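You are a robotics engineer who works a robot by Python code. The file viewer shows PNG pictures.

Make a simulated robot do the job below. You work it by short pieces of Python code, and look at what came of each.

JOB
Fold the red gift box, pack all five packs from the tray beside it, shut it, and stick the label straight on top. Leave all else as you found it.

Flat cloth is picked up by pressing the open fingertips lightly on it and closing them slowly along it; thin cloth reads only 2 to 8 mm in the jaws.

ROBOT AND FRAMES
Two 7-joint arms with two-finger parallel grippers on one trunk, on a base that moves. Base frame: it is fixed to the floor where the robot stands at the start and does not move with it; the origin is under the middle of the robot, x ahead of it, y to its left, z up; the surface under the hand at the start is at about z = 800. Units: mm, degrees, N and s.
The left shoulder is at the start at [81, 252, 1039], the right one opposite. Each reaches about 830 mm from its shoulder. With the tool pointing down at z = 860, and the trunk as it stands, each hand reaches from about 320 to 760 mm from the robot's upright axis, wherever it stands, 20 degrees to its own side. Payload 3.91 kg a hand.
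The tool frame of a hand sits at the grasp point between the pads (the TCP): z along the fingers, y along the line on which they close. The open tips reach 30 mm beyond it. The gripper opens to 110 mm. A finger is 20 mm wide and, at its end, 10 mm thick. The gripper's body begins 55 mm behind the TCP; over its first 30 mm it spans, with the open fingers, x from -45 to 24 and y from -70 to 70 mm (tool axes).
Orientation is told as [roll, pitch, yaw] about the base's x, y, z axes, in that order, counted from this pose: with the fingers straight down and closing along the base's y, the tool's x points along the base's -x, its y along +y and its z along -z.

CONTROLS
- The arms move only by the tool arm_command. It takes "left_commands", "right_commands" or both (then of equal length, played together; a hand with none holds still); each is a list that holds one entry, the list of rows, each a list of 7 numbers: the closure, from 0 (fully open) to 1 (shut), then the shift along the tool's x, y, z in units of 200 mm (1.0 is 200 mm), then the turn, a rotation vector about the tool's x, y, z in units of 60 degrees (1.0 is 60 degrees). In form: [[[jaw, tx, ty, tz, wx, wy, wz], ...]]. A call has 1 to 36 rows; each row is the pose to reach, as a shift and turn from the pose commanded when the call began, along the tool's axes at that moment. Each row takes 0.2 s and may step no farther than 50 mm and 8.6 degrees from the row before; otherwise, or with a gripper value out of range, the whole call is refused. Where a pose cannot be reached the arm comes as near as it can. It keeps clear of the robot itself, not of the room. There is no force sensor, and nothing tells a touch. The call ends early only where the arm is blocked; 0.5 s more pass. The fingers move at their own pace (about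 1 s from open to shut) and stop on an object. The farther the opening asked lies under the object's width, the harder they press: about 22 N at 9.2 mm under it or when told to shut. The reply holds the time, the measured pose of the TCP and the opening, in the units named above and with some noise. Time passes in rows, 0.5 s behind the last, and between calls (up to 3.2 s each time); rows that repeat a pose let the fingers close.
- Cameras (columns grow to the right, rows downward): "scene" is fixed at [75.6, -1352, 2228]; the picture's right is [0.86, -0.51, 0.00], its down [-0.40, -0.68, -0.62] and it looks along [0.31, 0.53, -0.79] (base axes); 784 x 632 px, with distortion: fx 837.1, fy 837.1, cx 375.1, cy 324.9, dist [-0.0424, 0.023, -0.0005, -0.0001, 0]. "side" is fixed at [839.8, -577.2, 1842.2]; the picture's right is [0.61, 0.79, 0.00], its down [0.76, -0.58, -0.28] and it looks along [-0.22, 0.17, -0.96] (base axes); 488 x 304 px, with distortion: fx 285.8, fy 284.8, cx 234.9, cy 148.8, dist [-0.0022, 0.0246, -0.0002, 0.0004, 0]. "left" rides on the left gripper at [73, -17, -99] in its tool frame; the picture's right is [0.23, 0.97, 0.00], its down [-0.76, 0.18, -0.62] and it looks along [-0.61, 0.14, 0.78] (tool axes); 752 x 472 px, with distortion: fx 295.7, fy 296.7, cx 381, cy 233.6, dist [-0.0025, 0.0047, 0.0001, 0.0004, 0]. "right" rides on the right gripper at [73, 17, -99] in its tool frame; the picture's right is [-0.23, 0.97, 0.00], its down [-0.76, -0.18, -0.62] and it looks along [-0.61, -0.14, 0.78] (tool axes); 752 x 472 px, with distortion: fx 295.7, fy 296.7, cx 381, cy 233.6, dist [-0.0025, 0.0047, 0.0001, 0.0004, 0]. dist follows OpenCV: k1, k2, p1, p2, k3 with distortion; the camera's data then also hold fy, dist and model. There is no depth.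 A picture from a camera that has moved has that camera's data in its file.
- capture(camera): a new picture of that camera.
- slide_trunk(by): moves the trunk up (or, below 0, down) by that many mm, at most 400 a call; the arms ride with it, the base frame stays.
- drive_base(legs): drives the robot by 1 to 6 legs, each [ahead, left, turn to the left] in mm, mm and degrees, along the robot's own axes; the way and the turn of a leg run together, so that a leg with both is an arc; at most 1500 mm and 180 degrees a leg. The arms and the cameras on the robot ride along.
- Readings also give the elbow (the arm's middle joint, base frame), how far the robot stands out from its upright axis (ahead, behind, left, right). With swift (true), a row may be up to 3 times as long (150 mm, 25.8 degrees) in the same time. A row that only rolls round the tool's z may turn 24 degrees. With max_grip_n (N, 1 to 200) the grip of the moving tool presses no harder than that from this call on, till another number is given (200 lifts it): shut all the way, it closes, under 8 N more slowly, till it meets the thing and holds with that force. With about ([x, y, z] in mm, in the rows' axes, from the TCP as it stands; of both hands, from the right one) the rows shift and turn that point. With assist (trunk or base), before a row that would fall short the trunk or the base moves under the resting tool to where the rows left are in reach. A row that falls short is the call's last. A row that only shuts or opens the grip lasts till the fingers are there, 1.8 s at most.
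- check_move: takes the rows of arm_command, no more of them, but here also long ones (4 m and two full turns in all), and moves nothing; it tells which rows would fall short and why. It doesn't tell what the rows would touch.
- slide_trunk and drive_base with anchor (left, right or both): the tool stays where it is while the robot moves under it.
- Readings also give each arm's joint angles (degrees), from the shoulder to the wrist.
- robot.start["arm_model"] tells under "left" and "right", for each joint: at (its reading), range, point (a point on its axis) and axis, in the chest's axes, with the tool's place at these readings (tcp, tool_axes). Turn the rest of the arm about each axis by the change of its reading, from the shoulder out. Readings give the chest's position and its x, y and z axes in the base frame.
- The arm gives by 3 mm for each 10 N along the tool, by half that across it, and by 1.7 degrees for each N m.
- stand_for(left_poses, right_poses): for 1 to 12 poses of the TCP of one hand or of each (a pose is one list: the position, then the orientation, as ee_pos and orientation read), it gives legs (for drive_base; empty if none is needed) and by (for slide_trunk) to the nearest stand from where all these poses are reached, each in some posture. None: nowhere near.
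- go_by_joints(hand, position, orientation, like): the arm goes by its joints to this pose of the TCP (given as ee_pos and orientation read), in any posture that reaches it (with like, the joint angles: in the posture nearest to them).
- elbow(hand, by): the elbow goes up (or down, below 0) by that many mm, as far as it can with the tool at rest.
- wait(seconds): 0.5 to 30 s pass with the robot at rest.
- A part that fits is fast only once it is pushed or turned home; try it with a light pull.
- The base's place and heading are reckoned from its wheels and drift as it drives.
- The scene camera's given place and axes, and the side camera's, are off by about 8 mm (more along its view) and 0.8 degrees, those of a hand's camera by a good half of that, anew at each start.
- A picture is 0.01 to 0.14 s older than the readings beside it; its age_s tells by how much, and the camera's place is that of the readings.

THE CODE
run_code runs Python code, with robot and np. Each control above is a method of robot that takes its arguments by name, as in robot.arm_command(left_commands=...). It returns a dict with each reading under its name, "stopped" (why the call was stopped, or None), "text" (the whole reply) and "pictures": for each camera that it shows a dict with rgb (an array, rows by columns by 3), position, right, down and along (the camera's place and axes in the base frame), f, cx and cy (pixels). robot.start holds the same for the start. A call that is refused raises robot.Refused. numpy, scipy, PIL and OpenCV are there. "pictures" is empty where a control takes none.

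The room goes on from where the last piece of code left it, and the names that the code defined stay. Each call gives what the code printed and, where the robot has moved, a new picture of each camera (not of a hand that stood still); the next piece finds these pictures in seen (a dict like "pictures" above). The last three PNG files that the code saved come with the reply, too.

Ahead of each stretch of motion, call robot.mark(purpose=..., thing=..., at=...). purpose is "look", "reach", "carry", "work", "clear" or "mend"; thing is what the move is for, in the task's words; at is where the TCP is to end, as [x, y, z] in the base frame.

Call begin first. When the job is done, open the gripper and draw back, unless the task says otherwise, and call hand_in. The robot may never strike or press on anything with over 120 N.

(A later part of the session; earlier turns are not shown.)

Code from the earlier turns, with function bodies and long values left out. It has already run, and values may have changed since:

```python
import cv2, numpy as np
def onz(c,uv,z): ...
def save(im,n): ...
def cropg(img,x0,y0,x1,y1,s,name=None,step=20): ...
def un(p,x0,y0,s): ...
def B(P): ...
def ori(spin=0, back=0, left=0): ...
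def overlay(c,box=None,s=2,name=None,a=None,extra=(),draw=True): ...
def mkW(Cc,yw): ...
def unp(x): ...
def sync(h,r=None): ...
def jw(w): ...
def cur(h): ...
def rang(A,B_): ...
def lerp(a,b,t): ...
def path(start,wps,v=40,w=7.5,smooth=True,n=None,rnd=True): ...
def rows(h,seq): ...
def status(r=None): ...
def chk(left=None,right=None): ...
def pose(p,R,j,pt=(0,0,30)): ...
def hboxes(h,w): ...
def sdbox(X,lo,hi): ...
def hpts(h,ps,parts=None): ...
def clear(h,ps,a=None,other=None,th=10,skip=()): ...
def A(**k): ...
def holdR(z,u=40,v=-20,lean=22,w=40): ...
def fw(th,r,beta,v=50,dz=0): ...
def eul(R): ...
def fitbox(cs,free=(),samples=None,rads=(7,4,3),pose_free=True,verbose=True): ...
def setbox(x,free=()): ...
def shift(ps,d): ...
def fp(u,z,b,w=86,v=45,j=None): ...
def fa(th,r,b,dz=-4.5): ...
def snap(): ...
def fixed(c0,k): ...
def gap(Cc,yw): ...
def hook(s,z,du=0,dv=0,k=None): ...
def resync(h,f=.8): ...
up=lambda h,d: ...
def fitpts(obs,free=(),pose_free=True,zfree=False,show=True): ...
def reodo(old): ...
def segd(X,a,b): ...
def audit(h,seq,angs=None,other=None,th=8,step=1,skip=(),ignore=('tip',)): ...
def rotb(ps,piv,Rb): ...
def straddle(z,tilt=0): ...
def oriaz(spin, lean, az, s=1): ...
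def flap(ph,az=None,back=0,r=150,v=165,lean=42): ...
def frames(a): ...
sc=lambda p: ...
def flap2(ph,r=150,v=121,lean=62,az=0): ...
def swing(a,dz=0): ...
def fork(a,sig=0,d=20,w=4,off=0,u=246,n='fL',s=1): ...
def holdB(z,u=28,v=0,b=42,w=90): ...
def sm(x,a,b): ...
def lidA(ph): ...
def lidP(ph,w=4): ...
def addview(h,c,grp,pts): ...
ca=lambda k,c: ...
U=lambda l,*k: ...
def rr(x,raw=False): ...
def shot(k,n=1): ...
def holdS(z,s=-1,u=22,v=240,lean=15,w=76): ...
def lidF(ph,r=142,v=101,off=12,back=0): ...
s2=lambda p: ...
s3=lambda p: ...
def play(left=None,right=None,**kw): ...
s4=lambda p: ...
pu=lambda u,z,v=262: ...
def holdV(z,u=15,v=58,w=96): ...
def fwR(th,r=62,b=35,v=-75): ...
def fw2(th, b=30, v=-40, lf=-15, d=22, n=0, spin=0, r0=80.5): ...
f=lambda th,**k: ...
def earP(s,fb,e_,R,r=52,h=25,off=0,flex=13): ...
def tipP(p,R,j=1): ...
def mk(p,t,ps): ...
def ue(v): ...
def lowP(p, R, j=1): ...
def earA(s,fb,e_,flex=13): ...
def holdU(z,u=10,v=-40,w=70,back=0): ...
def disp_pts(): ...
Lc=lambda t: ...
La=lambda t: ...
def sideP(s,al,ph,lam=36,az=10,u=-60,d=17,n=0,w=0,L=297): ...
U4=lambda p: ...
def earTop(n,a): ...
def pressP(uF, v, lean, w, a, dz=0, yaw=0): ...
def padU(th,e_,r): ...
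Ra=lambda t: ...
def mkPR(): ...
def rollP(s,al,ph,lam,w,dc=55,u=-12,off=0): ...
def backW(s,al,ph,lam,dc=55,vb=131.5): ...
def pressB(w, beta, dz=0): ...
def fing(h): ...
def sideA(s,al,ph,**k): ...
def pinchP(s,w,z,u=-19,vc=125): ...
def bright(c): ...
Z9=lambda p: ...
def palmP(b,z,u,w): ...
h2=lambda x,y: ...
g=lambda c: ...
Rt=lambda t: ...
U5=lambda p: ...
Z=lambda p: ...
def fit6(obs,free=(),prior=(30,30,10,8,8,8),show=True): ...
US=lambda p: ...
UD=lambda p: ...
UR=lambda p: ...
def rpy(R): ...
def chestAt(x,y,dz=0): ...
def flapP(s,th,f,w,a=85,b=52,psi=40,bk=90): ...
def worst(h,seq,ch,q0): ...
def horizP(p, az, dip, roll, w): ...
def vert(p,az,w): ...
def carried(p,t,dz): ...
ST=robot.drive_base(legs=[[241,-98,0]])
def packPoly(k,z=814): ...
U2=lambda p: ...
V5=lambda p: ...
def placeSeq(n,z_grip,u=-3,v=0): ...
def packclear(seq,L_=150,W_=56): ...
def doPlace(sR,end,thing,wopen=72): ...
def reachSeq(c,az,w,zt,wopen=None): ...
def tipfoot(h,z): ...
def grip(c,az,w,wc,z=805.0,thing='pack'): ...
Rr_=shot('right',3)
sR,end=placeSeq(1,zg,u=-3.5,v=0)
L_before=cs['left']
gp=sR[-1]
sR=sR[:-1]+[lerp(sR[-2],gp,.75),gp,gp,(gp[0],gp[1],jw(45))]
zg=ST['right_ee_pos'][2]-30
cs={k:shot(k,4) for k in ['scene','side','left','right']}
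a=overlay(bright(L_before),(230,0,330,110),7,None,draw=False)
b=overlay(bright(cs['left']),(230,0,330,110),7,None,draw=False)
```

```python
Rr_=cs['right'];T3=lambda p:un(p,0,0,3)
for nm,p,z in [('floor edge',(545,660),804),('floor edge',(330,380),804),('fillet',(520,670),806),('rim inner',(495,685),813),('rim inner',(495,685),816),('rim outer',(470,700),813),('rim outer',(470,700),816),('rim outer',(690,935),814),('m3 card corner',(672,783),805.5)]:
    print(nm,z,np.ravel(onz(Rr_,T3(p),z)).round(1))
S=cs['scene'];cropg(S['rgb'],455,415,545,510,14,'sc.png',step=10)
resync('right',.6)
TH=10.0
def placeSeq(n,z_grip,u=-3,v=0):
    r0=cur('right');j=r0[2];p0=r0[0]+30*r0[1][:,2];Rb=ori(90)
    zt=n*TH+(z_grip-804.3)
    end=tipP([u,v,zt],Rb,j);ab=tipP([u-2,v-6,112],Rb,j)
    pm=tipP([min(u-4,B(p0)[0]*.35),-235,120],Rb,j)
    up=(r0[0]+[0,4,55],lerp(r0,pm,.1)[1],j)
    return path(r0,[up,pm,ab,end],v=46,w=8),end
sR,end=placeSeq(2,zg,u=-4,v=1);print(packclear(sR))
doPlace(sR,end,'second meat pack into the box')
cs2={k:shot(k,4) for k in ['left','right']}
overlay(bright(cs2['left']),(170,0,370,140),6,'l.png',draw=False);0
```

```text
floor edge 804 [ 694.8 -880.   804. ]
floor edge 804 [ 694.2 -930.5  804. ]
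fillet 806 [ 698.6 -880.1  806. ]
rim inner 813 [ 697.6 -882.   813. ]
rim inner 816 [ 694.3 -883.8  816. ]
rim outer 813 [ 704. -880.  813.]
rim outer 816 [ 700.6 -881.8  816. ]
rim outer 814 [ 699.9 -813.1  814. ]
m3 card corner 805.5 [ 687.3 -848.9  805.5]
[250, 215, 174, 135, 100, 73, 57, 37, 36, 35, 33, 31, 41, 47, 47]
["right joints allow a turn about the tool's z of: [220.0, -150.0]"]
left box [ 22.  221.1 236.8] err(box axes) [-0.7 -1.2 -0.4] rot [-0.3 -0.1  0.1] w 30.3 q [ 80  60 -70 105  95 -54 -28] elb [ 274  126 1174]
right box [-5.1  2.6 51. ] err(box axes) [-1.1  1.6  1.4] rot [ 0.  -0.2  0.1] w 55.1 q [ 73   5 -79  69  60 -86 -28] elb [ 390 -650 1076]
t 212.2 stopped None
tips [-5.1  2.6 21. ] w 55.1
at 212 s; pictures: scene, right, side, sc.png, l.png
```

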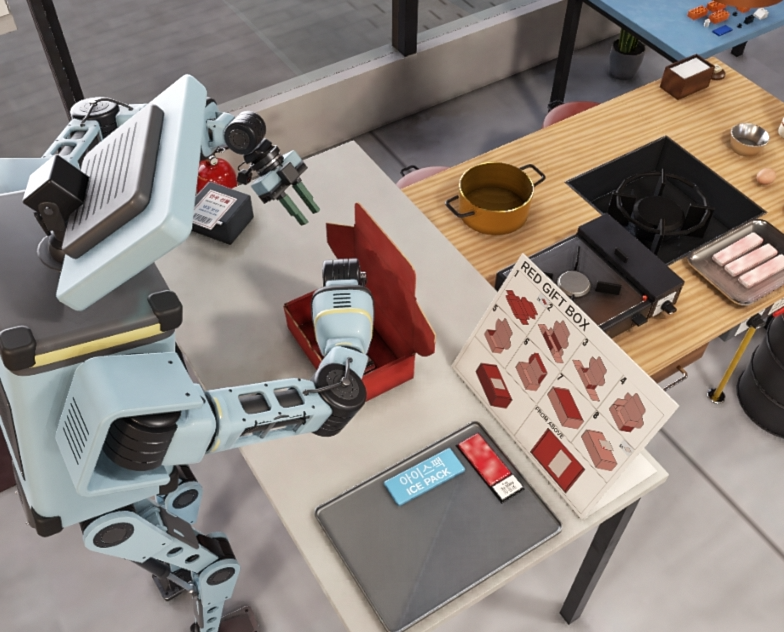

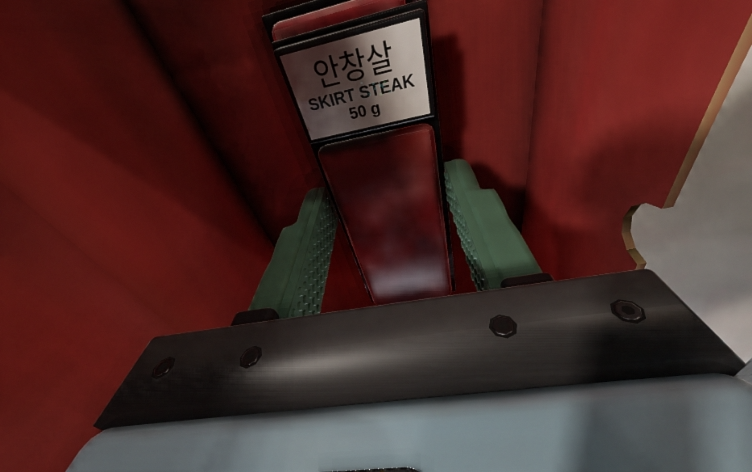

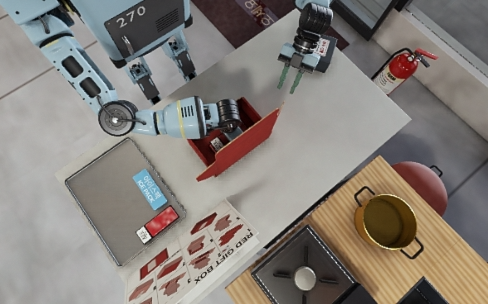

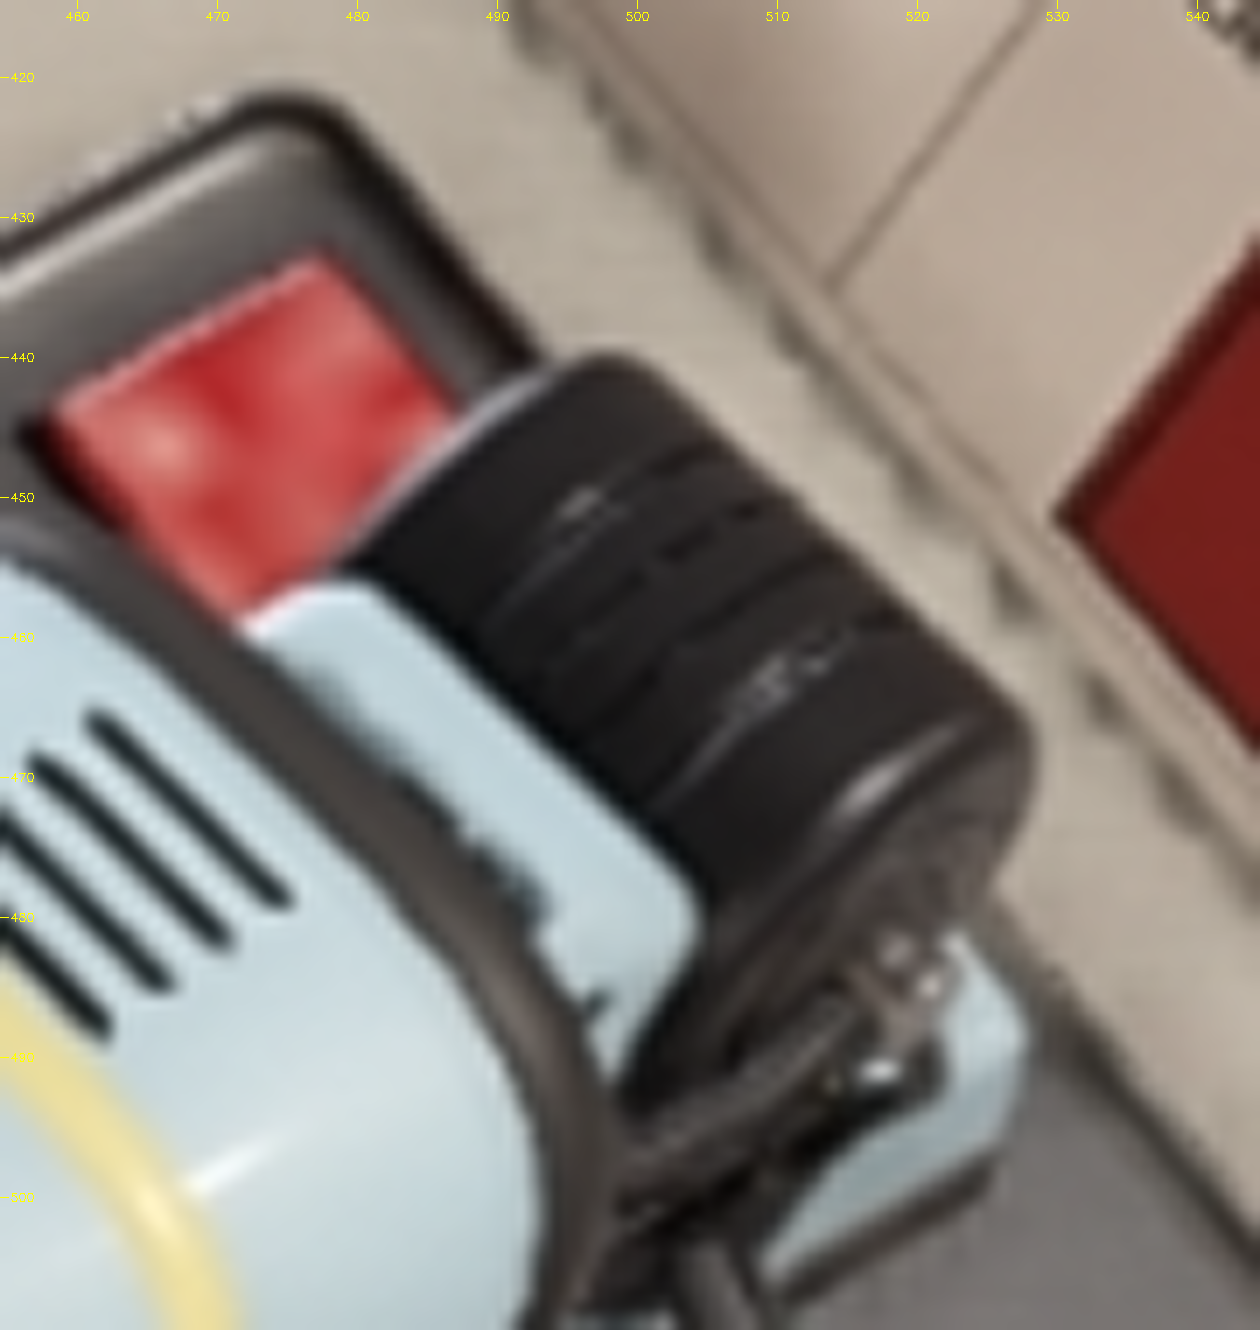

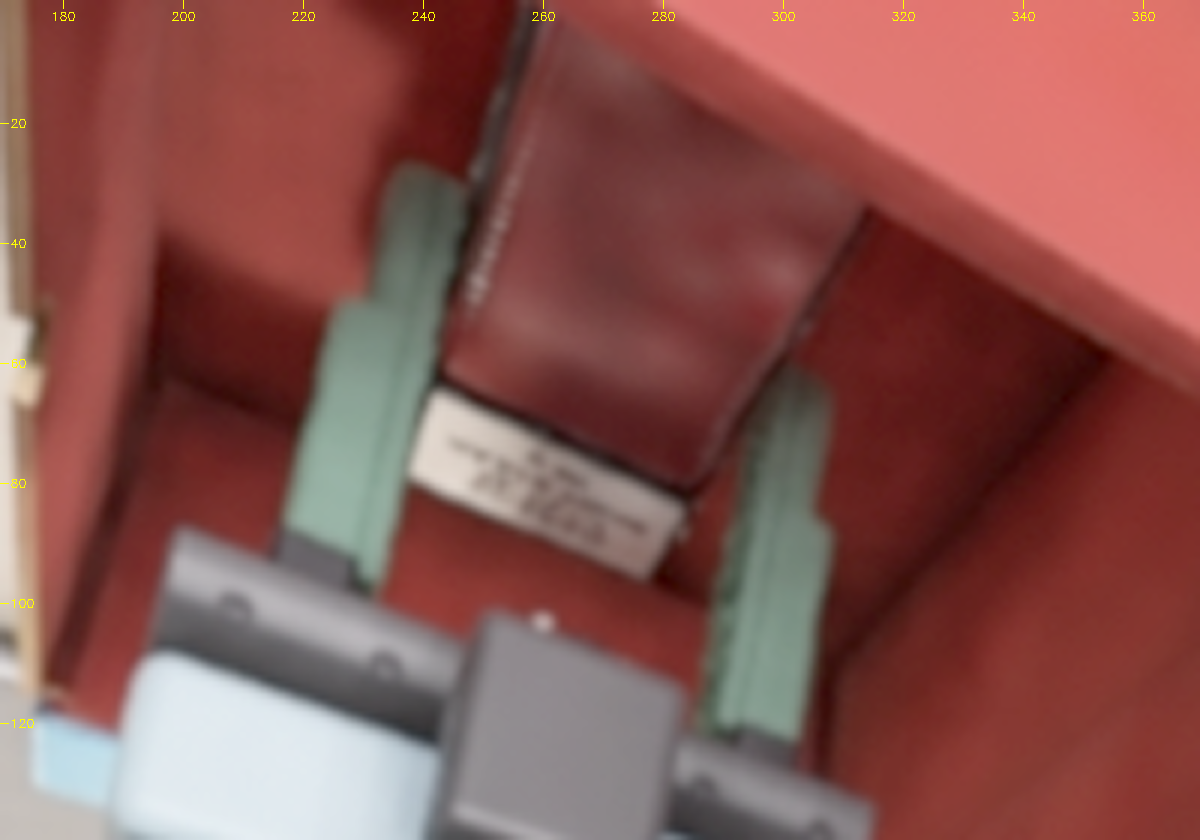

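```python
Rm2=Rr_
sR=reachSeq([652.0,-779.0],91.8,68,832,wopen=70)
audit('right',sR,None,cur('left'),th=14,step=1,ignore=('xx',));chk(None,sR)
```

```text
0 ik 0.0 28 elz 1100 {'zmin': 19.6, 'fore': 73}
1 ik 0.0 30 elz 1128 {'zmin': 46.7, 'fore': 70}
2 ik 0.0 33 elz 1165 {'zmin': 90.0, 'fore': 69}
3 ik 0.0 34 elz 1180 {'zmin': 105.7, 'fore': 77}
4 ik 0.0 34 elz 1185 {'zmin': 106.9, 'fore': 96}
5 ik 0.0 35 elz 1189 {'zmin': 107.4, 'fore': 123}
6 ik 0.0 36 elz 1192 {'zmin': 106.7, 'fore': 151}
7 ik 0.0 37 elz 1191 {'zmin': 101.4, 'fore': 161}
8 ik 0.0 38 elz 1188 {'zmin': 92.8, 'fore': 166}
9 ik 0.0 39 elz 1183 {'zmin': 83.5, 'fore': 173}
10 ik 0.0 40 elz 1176 {'zmin': 72.7, 'fore': 182}
11 ik 0.0 41 elz 1159 {'zmin': 46.0, 'fore': 183}
12 ik 0.0 43 elz 1149 {'zmin': 28.0, 'fore': 178}
13 rows: every row is in reach
at 212 s; pictures: scene, side
```

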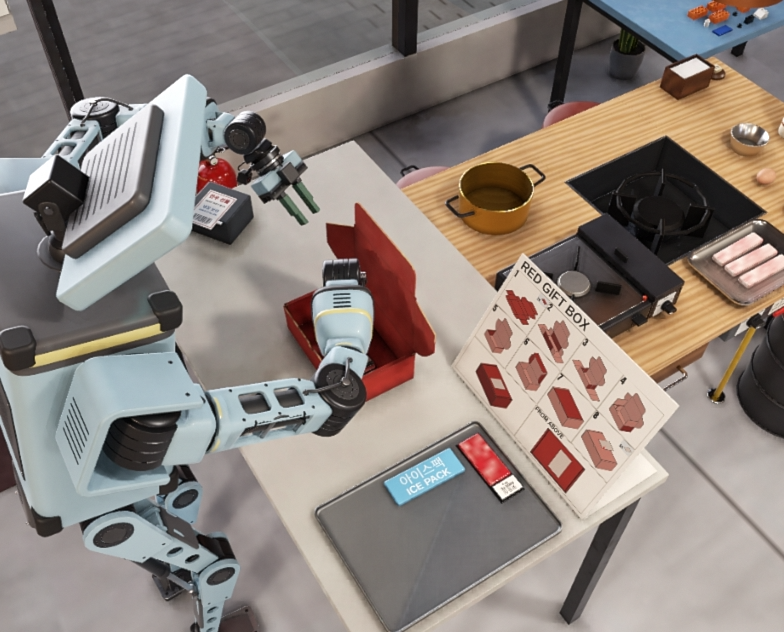

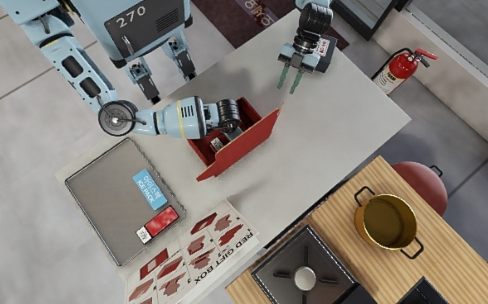

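```python
mk('reach','third meat pack on the tray',sR[-1]);play(None,sR)
cs={k:shot(k,4) for k in ['scene','right','left']}
ln=lambda x,z:np.array([[x+ (y+800)*-0.015,y,z] for y in (-900,-700)])
overlay(bright(cs['right']),(180,0,520,300),4,'r.png',extra=[packPoly('m3')]+tipfoot('right',808),draw=False);print(ST['right_ee_pos'],ST['right_orientation'],cs['right']['position'])
a=overlay(bright(cs2['left']),(230,0,330,110),7,None,draw=False);b=overlay(bright(cs['left']),(230,0,330,110),7,None,draw=False);save(np.hstack([a,b]),'l.png')
```

```text
["right joints allow a turn about the tool's z of: [250.0, -90.0]"]
left box [ 22.3 221.2 235.7] err(box axes) [-0.4 -1.2 -1.5] rot [-0.1 -0.1  0. ] w 30.3 q [ 80  60 -70 105  95 -54 -28] elb [ 274  126 1174]
right box [  90.  -389.6   62.7] err(box axes) [ 2.6 -0.1  4.7] rot [0.1 0.1 0. ] w 68.5 q [ 75  37 -69  54  70 -80 -77] elb [ 357 -832 1119]
t 215.5 stopped None
[654.6, -779.1, 866.7] [0.1, -0.1, 91.8] [ 642.11 -853.82  962.76]
at 216 s; pictures: scene, right, side, r.png, l.png
```

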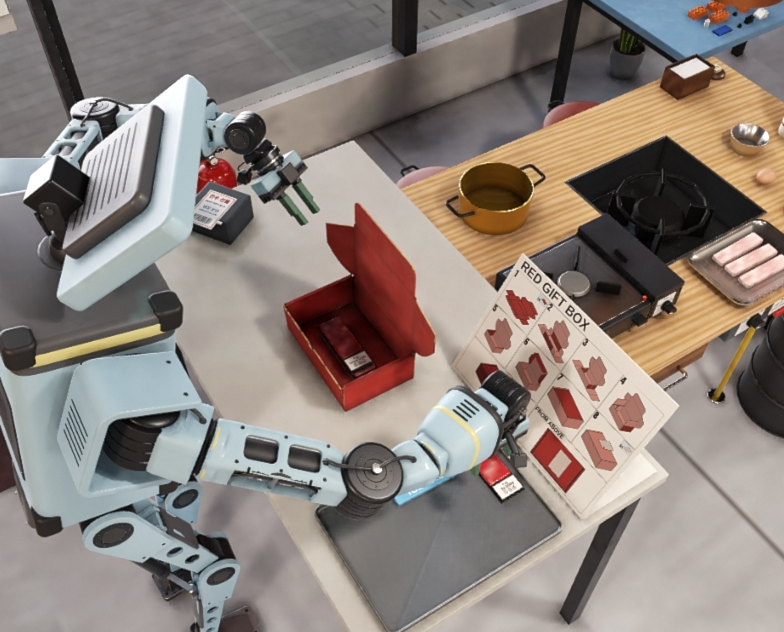

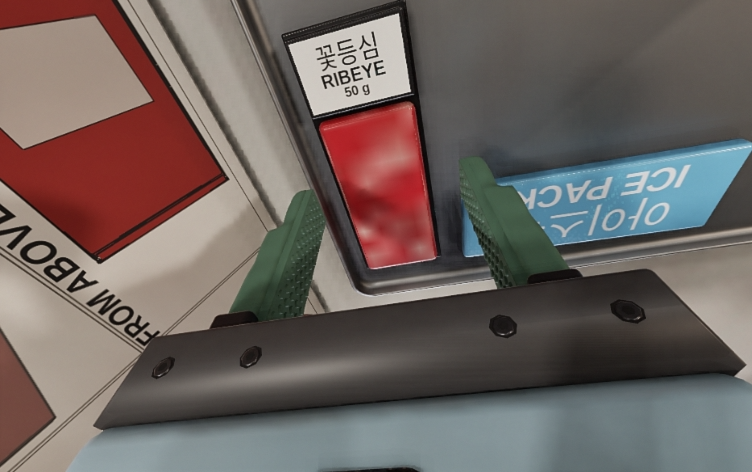

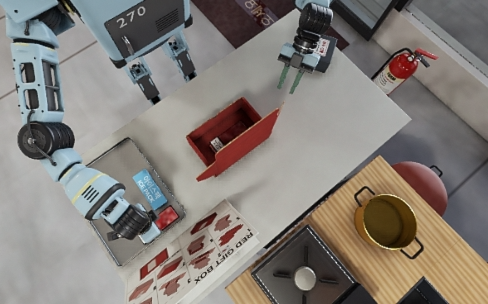

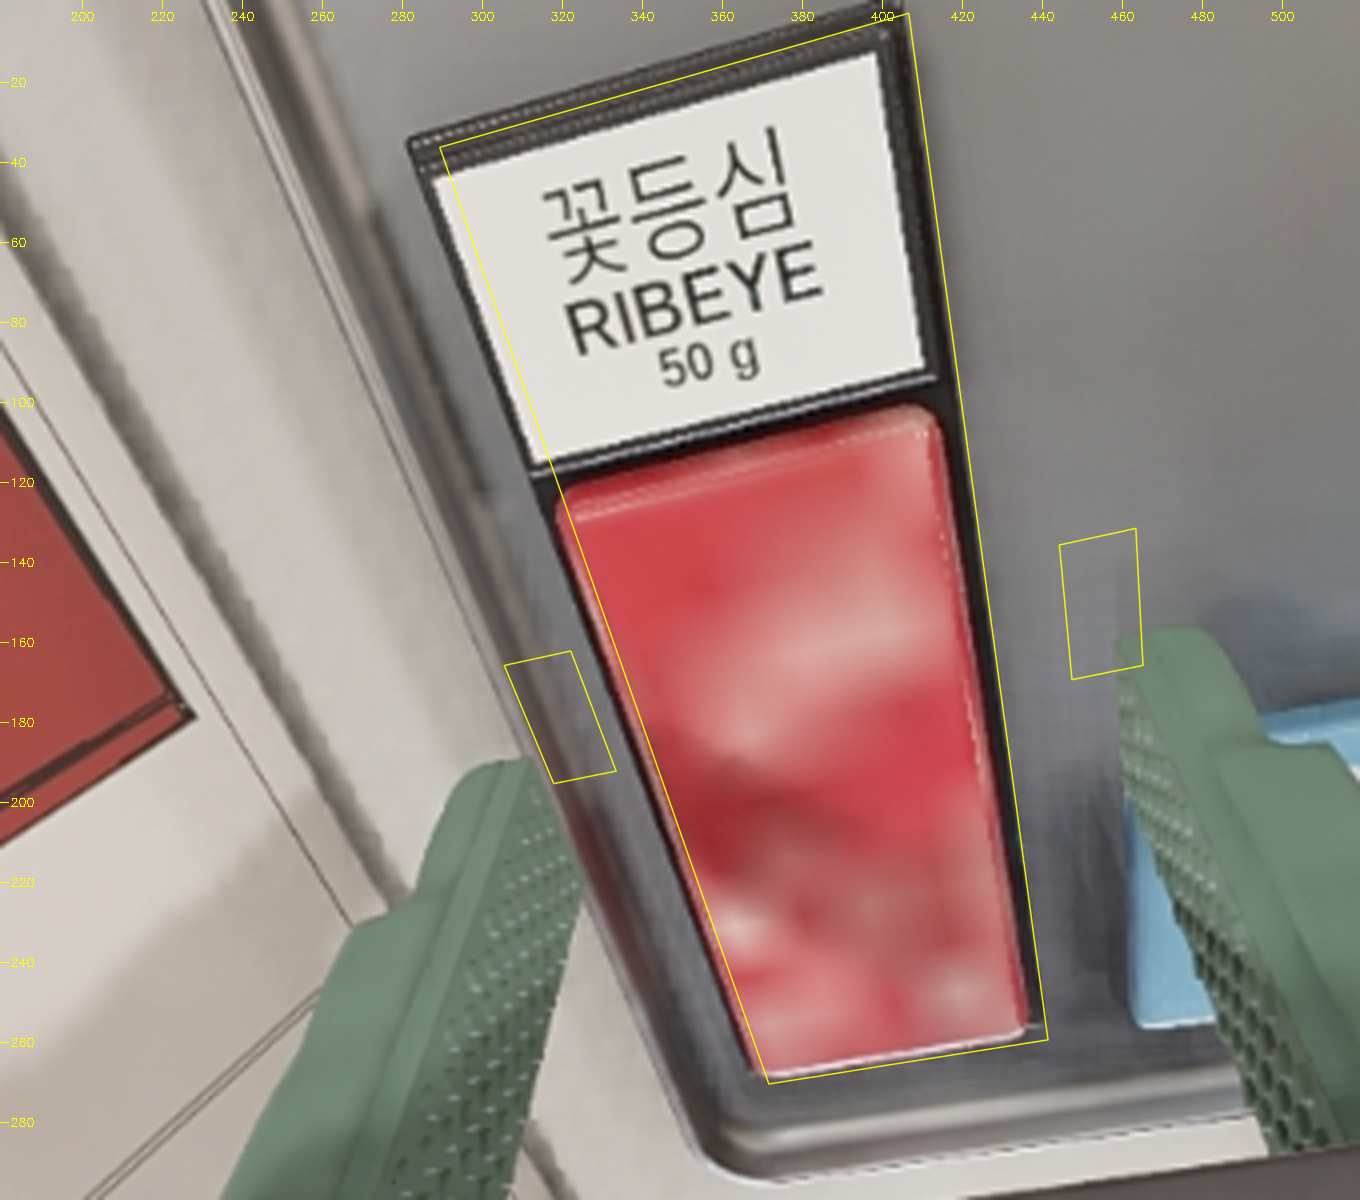

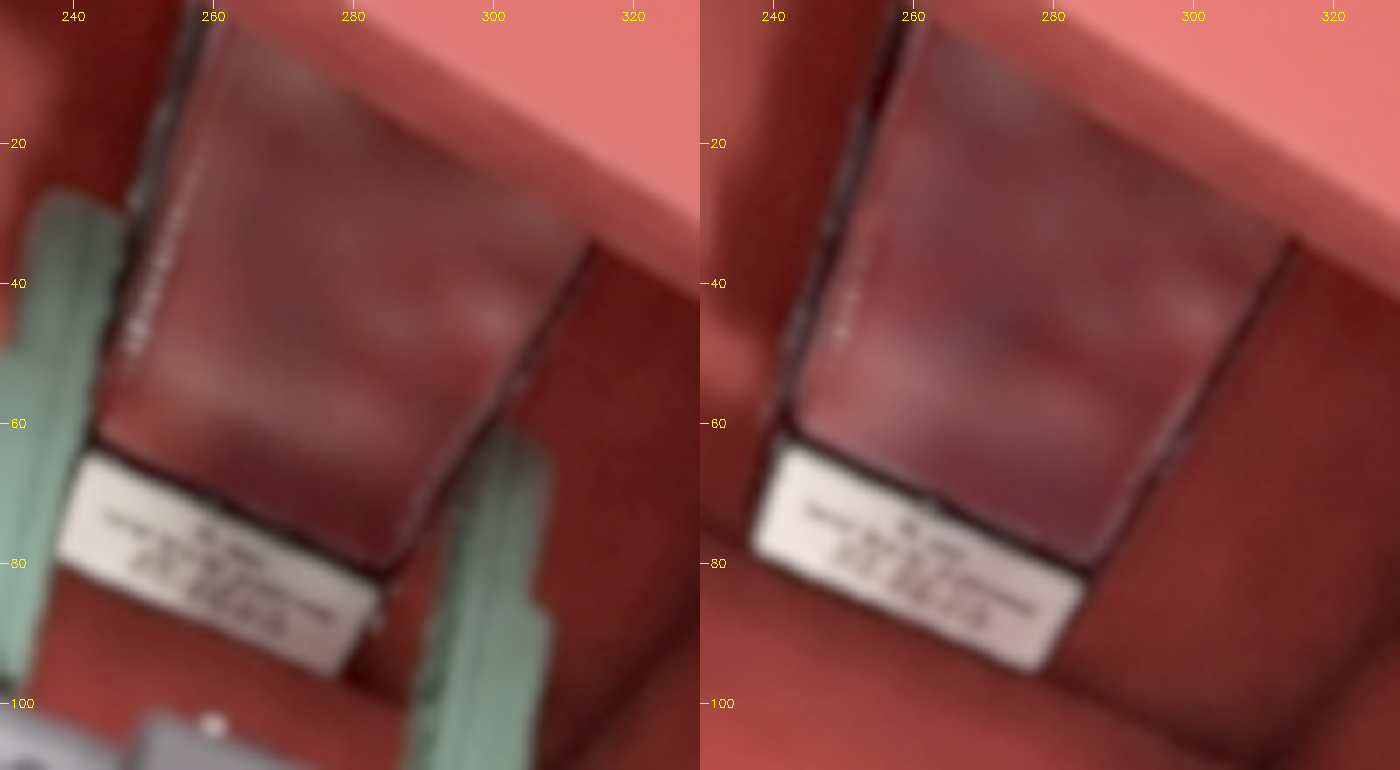

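```python
Rr_=cs['right'];T4=lambda p:un(p,180,0,4)
for nm,ps in [('outer',[(205,0),(330,290),(478,640),(640,1030)]),('inner top',[(225,0),(350,290),(498,640)]),('floor edge',[(305,0),(420,290),(548,640)])]:
    for z in ((804,806) if nm[0]=='f' else (808,812,816)): print(nm,z,[np.ravel(onz(Rr_,T4(p),z))[:2].round(1).tolist() for p in ps])
print('pack far edge',[np.ravel(onz(Rr_,T4(p),806))[:2].round(1).tolist() for p in [(407,145),(530,478),(612,700),(750,1060)]])
for z in (808,812,816): print('view1 outer',z,[np.ravel(onz(Rm2,T3(p),z))[:2].round(1).tolist() for p in [(160,345),(470,700),(690,935)]])
print([t[:,0].round(1) for t in tipfoot('right',808)])
```

```text
outer 808 [[703.5, -863.8], [702.5, -836.7], [701.3, -791.9], [699.7, -715.4]]
outer 812 [[701.9, -863.5], [701.0, -837.1], [699.8, -793.5], [698.2, -719.0]]
outer 816 [[700.3, -863.3], [699.4, -837.5], [698.3, -795.1], [696.8, -722.6]]
inner top 808 [[701.5, -863.4], [700.2, -836.2], [698.6, -791.4]]
inner top 812 [[699.9, -863.1], [698.7, -836.7], [697.1, -793.0]]
inner top 816 [[698.4, -862.9], [697.2, -837.1], [695.6, -794.6]]
floor edge 804 [[694.7, -862.1], [693.5, -834.2], [693.0, -788.4]]
floor edge 806 [[694.1, -861.9], [692.8, -834.4], [692.3, -789.2]]
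pack far edge [[688.7, -848.1], [687.3, -811.2], [686.1, -778.5], [682.5, -702.4]]
view1 outer 808 [[709.0, -939.5], [709.6, -877.0], [706.6, -806.0]]
view1 outer 812 [[704.5, -939.9], [705.1, -879.4], [702.1, -810.8]]
view1 outer 816 [[700.0, -940.3], [700.6, -881.8], [697.7, -815.5]]
[array([620.6, 610.6, 610. , 620. , 620.6]), array([689.1, 699.1, 698.5, 688.5, 689.1])]
at 216 s; pictures: none, as the robot has not moved
```

```python
p=vert([650.5,-778.0,814.5],91.8,68)
mk('reach','third meat pack on the tray',p);play(None,[lerp(cur('right'),p,.65),p])
Rr_=shot('right',4);print(ST['right_ee_pos'],ST['right_orientation'],ST['right_width'])
zt=ST['right_ee_pos'][2]-30
a=overlay(bright(Rr_),(270,130,380,260),7,None,extra=tipfoot('right',zt)+tipfoot('right',813),draw=False);b=overlay(bright(Rr_),(270,130,380,260),7,None,draw=False);save(np.hstack([a,b]),'r.png')
print([t[:,0].round(1) for t in tipfoot('right',808)])
```

```text
["right joints allow a turn about the tool's z of: [290.0, -90.0]"]
left box [ 22.5 221.2 235.2] err(box axes) [-0.2 -1.2 -2. ] rot [-0.3 -0.  -0.1] w 30.3 q [ 80  60 -70 105  95 -54 -28] elb [ 275  124 1174]
right box [  87.8 -391.3   43.9] err(box axes) [ 1.9 -2.8  3.4] rot [-0.   0.1 -0. ] w 68.5 q [ 74  36 -69  52  70 -78 -78] elb [ 356 -825 1113]
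t 216.2 stopped None
[652.4, -780.8, 847.9] [0.1, 0.0, 91.8] 68.5
[array([618.4, 608.4, 607.8, 617.8, 618.4]), array([686.9, 696.9, 696.3, 686.3, 686.9])]
at 216 s; pictures: scene, right, side, r.png
```

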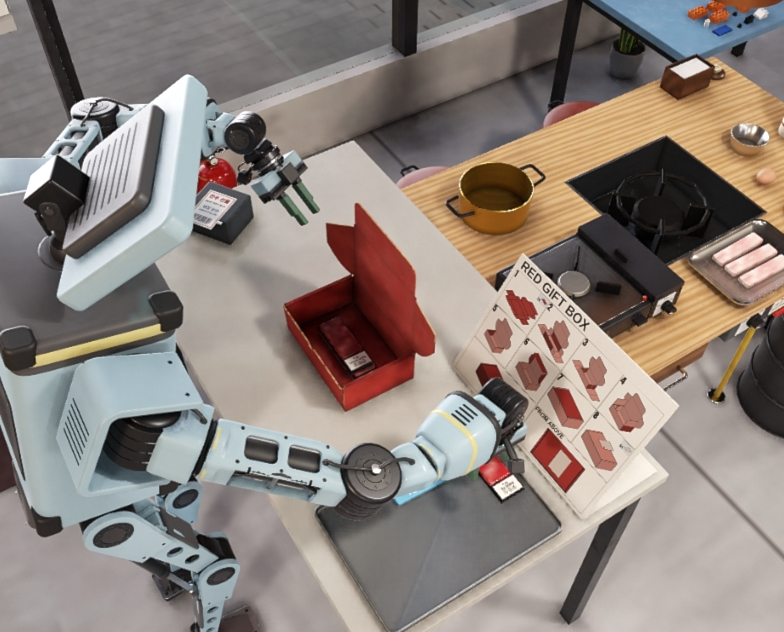

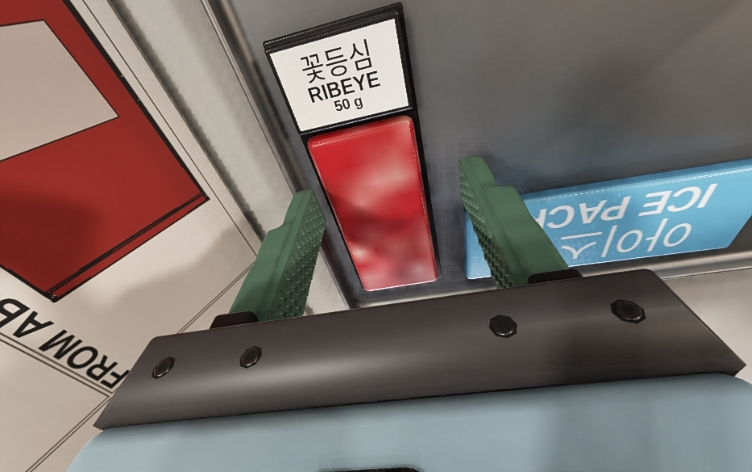

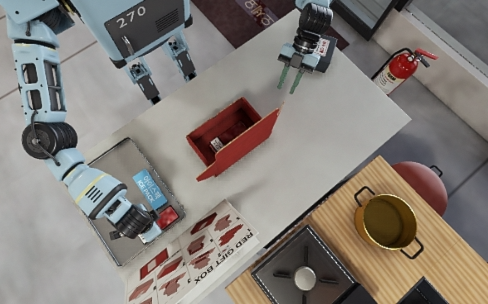

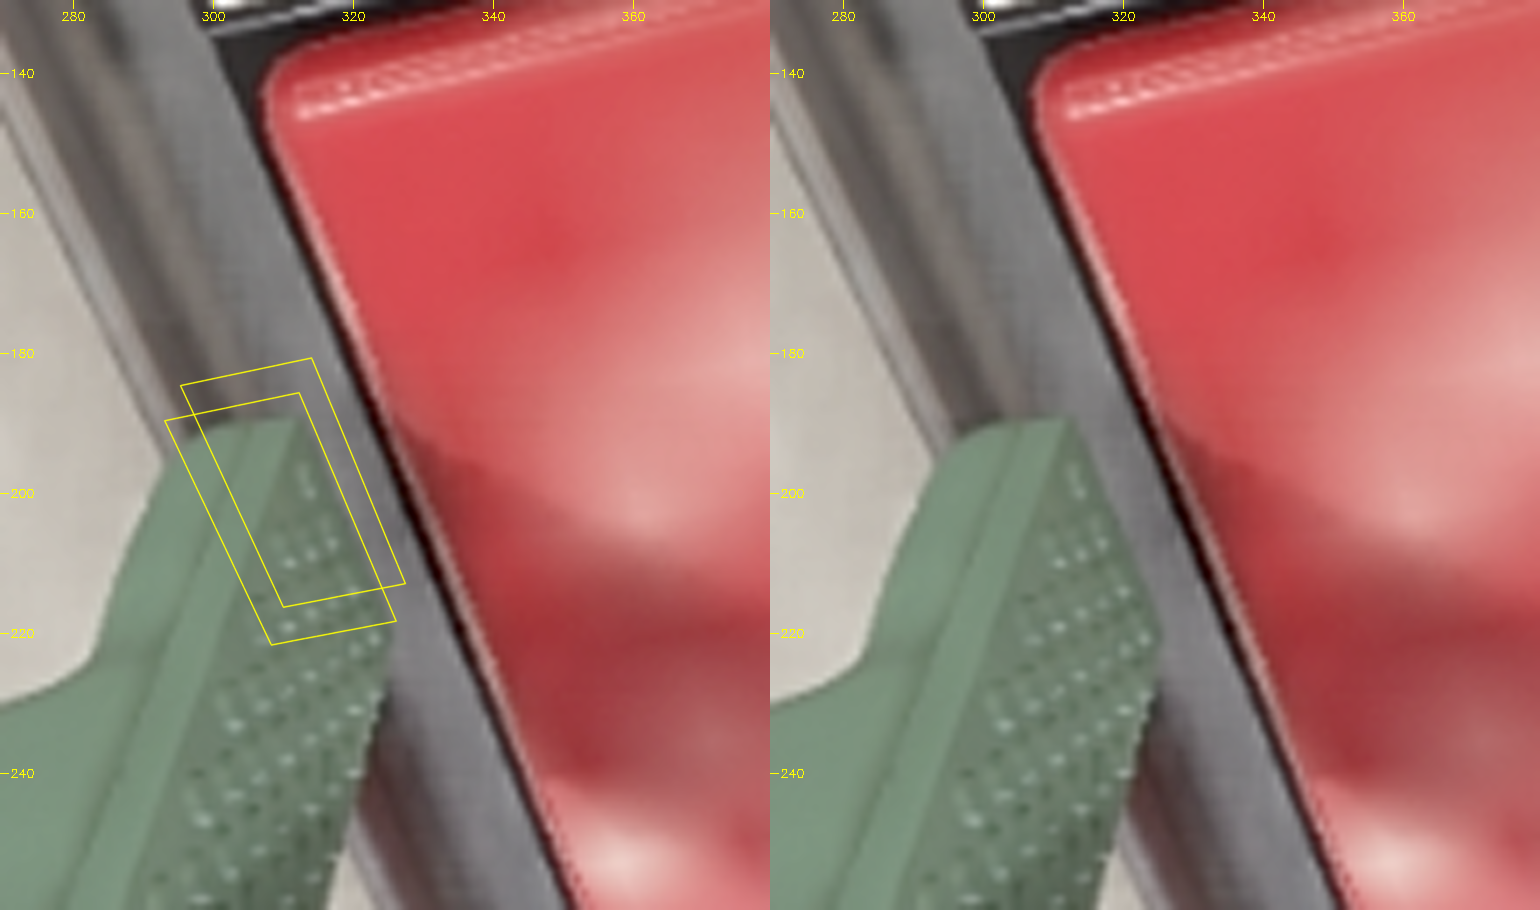

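```python
seq=[vert([651.2,-778,809.5],91.8,68),vert([650.8,-778,806.5],91.8,68),vert([647.5,-778,803.0],91.8,68)]
mk('reach','third meat pack on the tray',seq[-1]);play(None,seq)
print(ST['right_ee_pos'],ST['right_orientation'],ST['right_width'])
if ST['right_ee_pos'][2]-30<810:
    p=seq[-1];play(None,[(p[0],p[1],jw(45))]);print(ST['right_ee_pos'],ST['right_width'])
zg=ST['right_ee_pos'][2]-30
Rr_=shot('right',4);overlay(bright(Rr_),(180,0,520,300),4,'r.png',draw=False);0
```

```text
["right joints allow a turn about the tool's z of: [260.0, -90.0]"]
left box [ 21.4 221.8 233.8] err(box axes) [-1.4 -0.5 -3.4] rot [-0.3 -0.  -0.1] w 30.3 q [ 80  60 -70 105  95 -54 -28] elb [ 275  124 1174]
right box [  86.4 -391.6   37.8] err(box axes) [ 3.5 -3.1  8.8] rot [ 0.  -1.2 -0.2] w 69.0 q [ 73  36 -69  53  69 -77 -77] elb [ 352 -827 1108]
t 217.3 stopped None
[651.0, -781.1, 841.8] [-1.2, 0.0, 91.6] 69.0
at 217 s; pictures: scene, right, side, r.png
```

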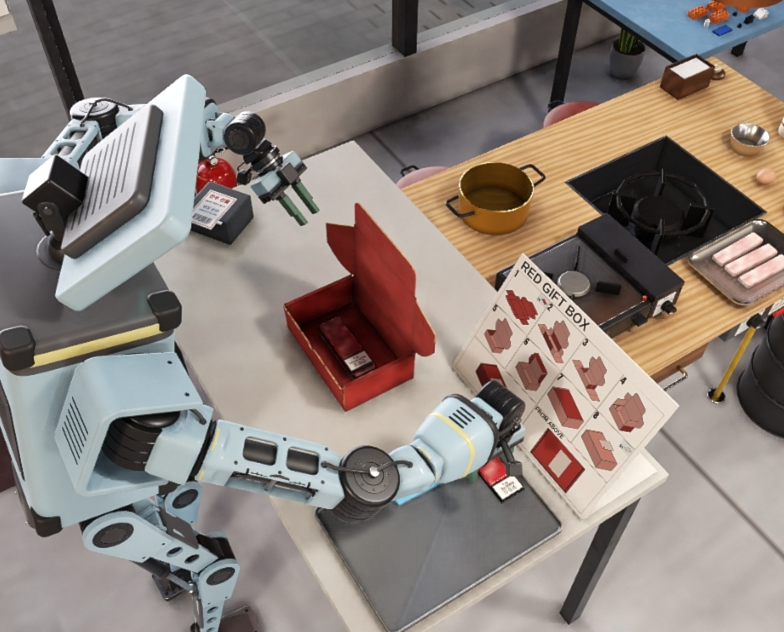

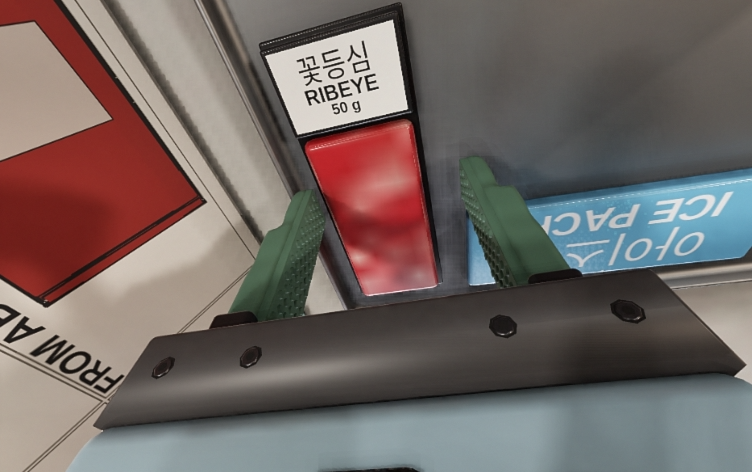

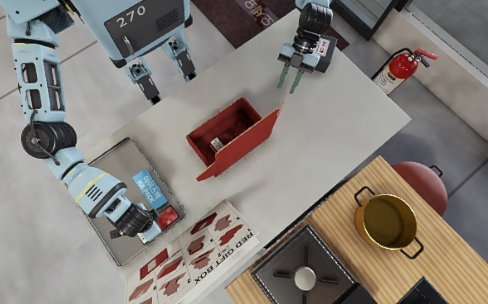

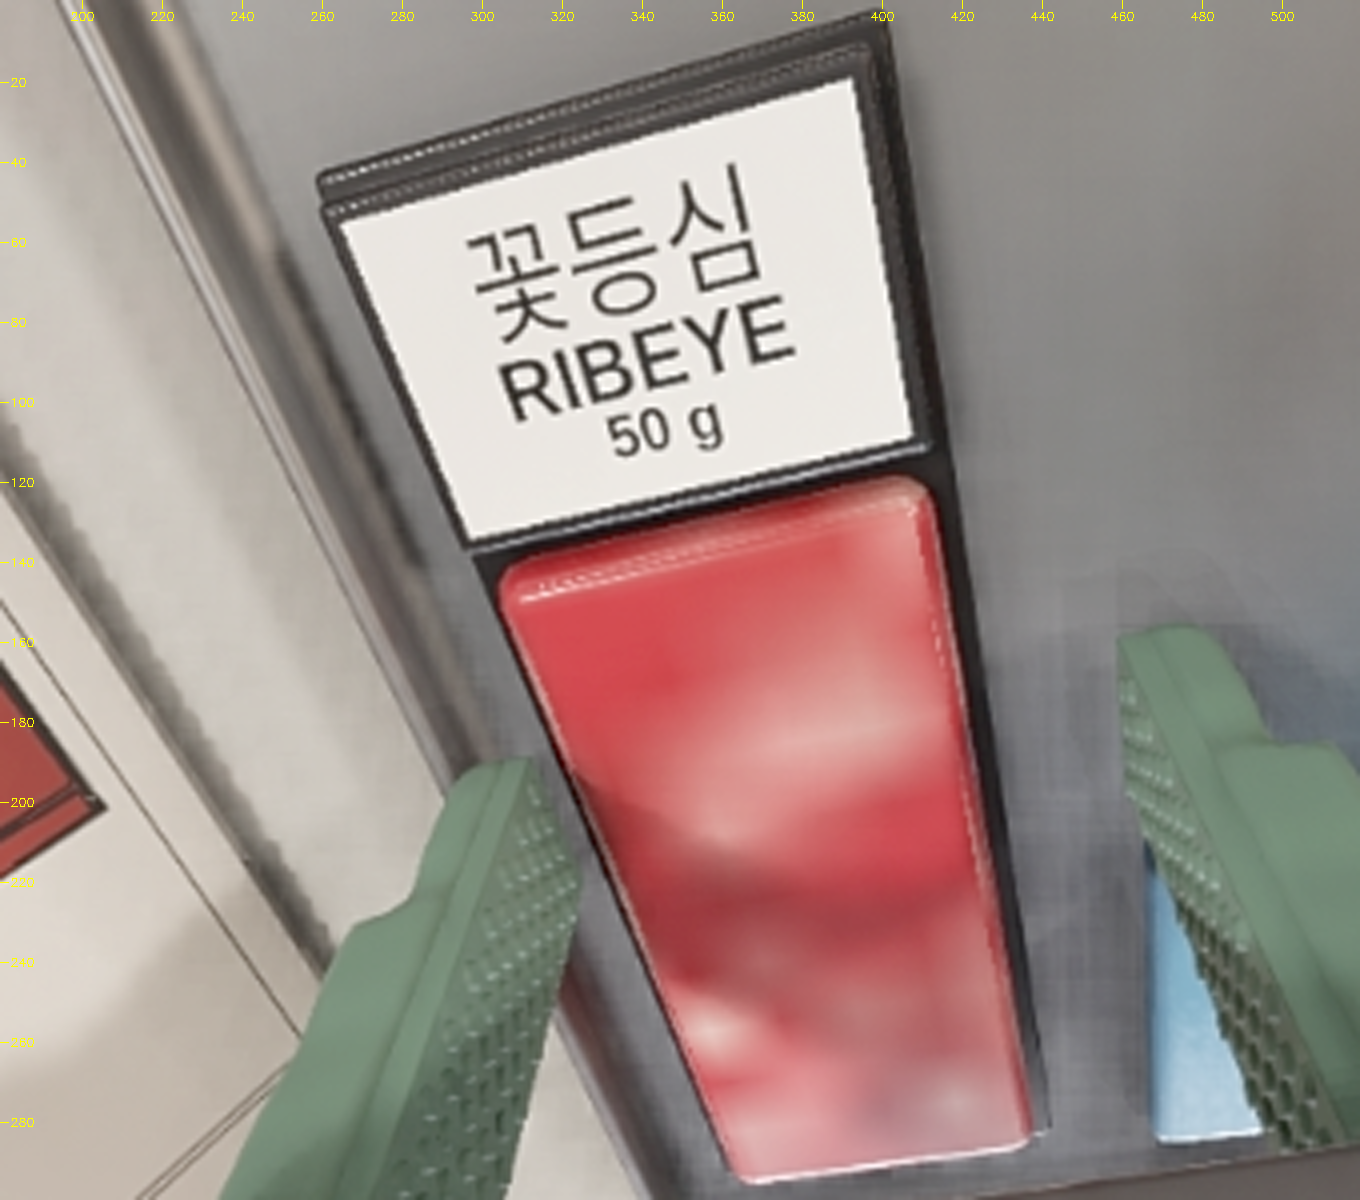

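```python
p=vert([647.5,-778,804.5],91.8,60)
mk('reach','third meat pack on the tray',p);play(None,[p,p])
print(ST['right_ee_pos'],ST['right_orientation'],ST['right_width'])
Rr_=shot('right',4);overlay(bright(Rr_),(180,0,520,300),4,'r.png',draw=False,extra=[packPoly('m3')]);0
```

```text
["right joints allow a turn about the tool's z of: [260.0, -90.0]"]
left box [ 21.8 221.7 234.1] err(box axes) [-1.  -0.6 -3.1] rot [-0.3 -0.  -0.1] w 30.3 q [ 80  60 -70 105  95 -54 -28] elb [ 275  124 1174]
right box [  86.1 -388.8   38.6] err(box axes) [ 3.2 -0.3  8.1] rot [ 0.2 -1.5 -0.1] w 60.5 q [ 73  37 -69  53  69 -76 -77] elb [ 354 -828 1108]
t 217.8 stopped None
[650.7, -778.3, 842.6] [-1.5, -0.2, 91.7] 60.5
at 218 s; pictures: scene, right, side, r.png
```

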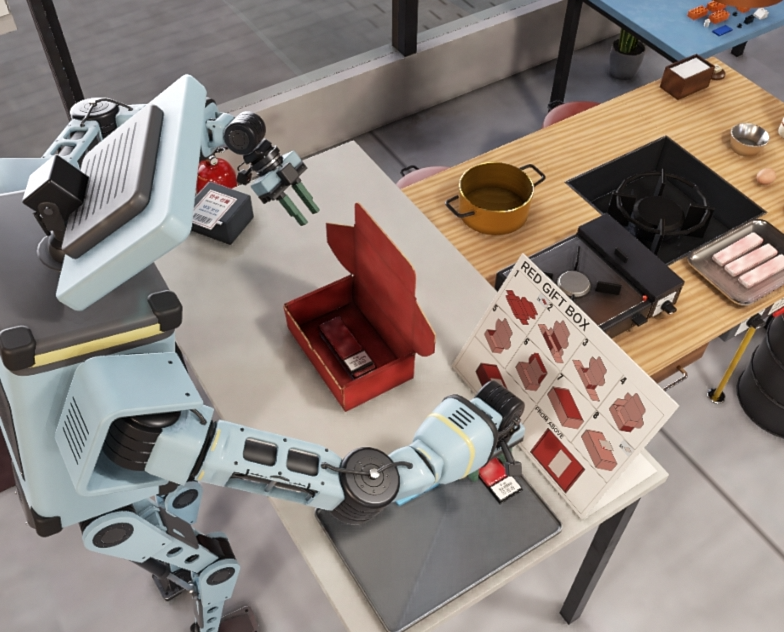

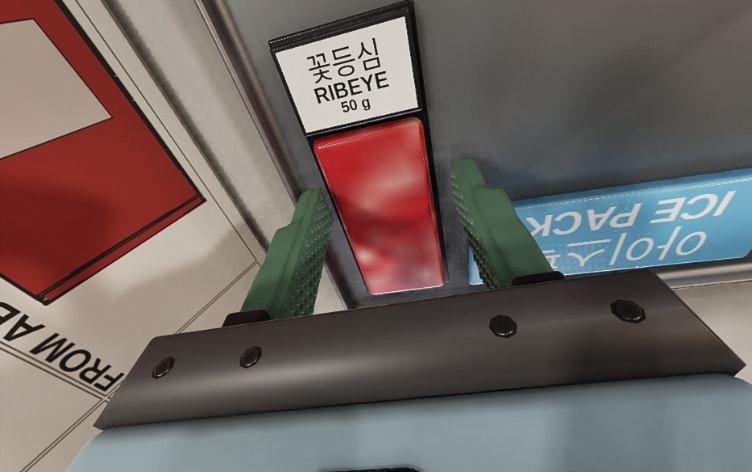

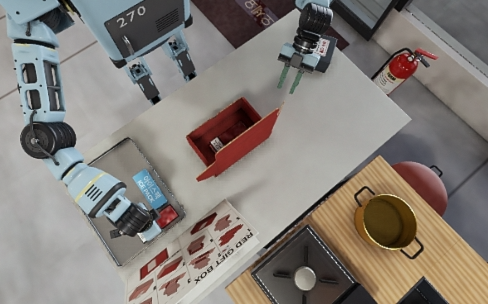

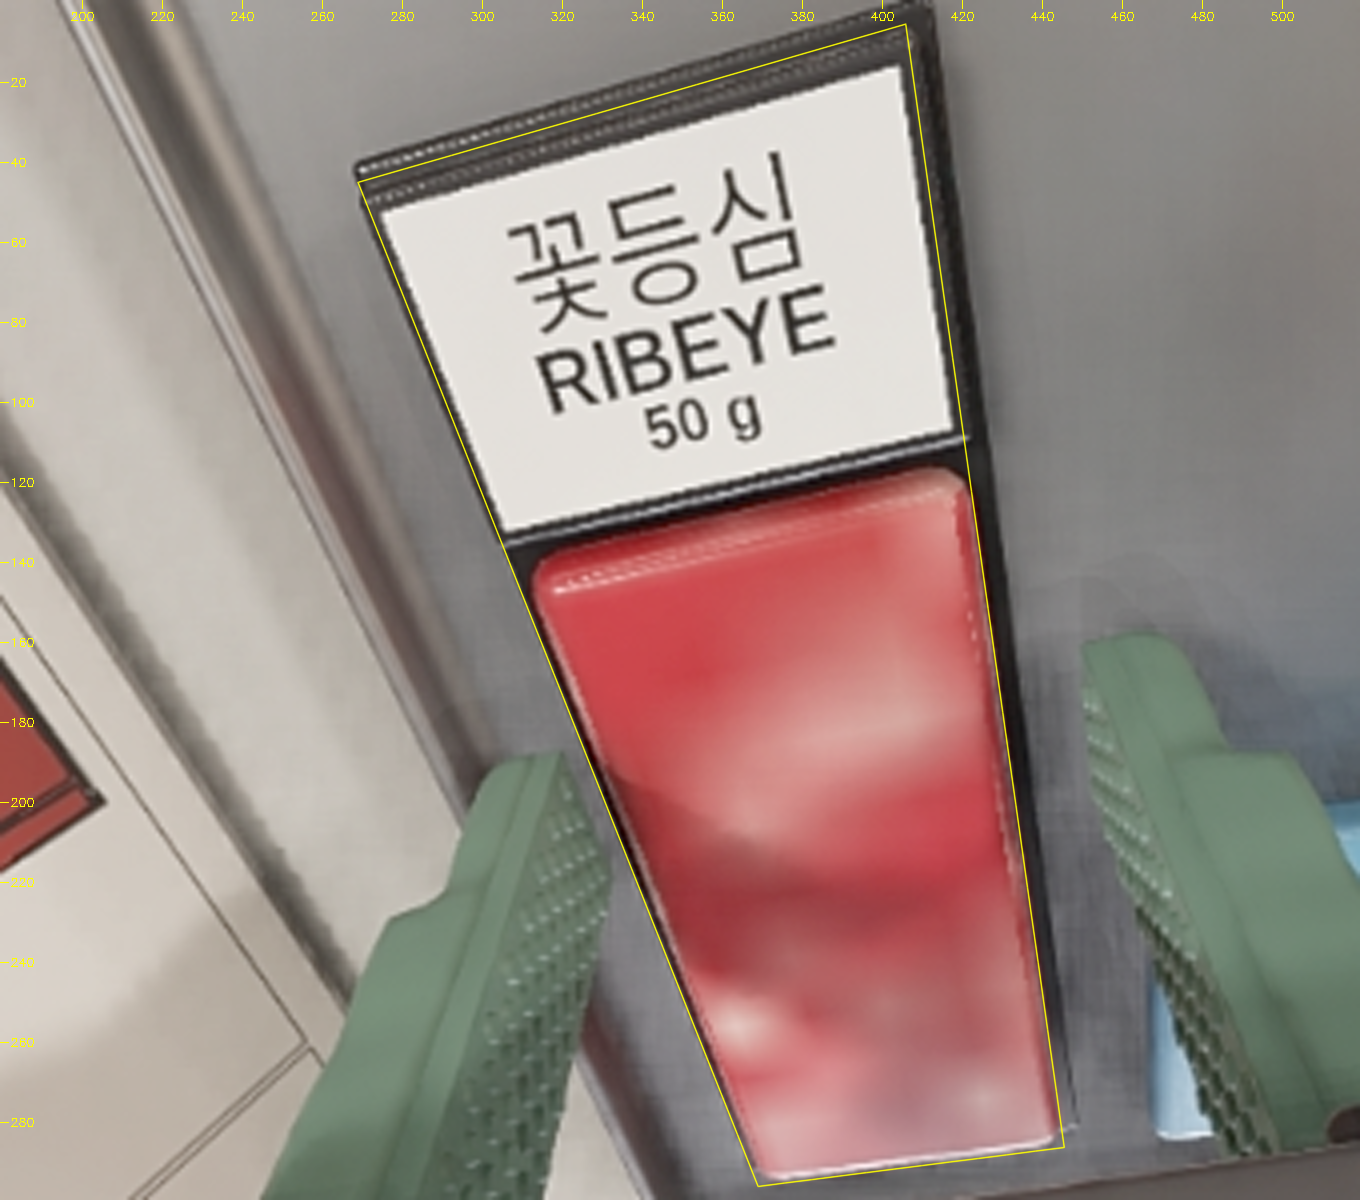

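```python
seq=[vert([643.0,-778,805.5],91.8,60),vert([644,-778,813.5],91.8,60),vert([645,-778,814.5],91.8,68),vert([645,-778,809],91.8,68),vert([645,-778,802.8],91.8,68)]
mk('mend','third meat pack: draw it off the rim and get the finger down beside it',seq[-1]);play(None,seq)
print(ST['right_ee_pos'],ST['right_orientation'],ST['right_width'])
if ST['right_ee_pos'][2]-30<809.5:
    p=seq[-1];mk('reach','third meat pack on the tray',p);play(None,[(p[0],p[1],jw(45))]);print(ST['right_ee_pos'],ST['right_width'])
zg=ST['right_ee_pos'][2]-30
Rr_=shot('right',4);overlay(bright(Rr_),(180,0,520,300),4,'r.png',draw=False,extra=[packPoly('m3')]);0
```

```text
["right joints allow a turn about the tool's z of: [290.0, -90.0]"]
left box [ 22.6 222.1 236. ] err(box axes) [-0.2 -0.3 -1.2] rot [-0.2 -0.2  0.2] w 30.3 q [ 80  60 -70 105  95 -54 -28] elb [ 273  126 1175]
right box [  81.6 -389.7   30.9] err(box axes) [ 1.2 -1.3  2.1] rot [-0.2  0.1 -0.1] w 67.5 q [ 73  37 -72  53  71 -76 -77] elb [ 355 -827 1109]
t 219.3 stopped None
[646.2, -779.3, 834.9] [0.1, 0.2, 91.7] 67.5
["right joints allow a turn about the tool's z of: [290.0, -90.0]"]
left box [ 22.6 221.9 235.8] err(box axes) [-0.2 -0.5 -1.4] rot [-0.3 -0.1  0.1] w 30.3 q [ 80  60 -70 105  95 -54 -28] elb [ 274  126 1176]
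right box [  81.6 -389.6   31.2] err(box axes) [ 1.2 -1.2  2.4] rot [-0.2 -0.  -0.1] w 55.1 q [ 73  37 -72  53  71 -76 -77] elb [ 355 -827 1109]
t 219.8 stopped None
[646.2, -779.2, 835.2] 55.1
at 220 s; pictures: scene, right, side, r.png
```

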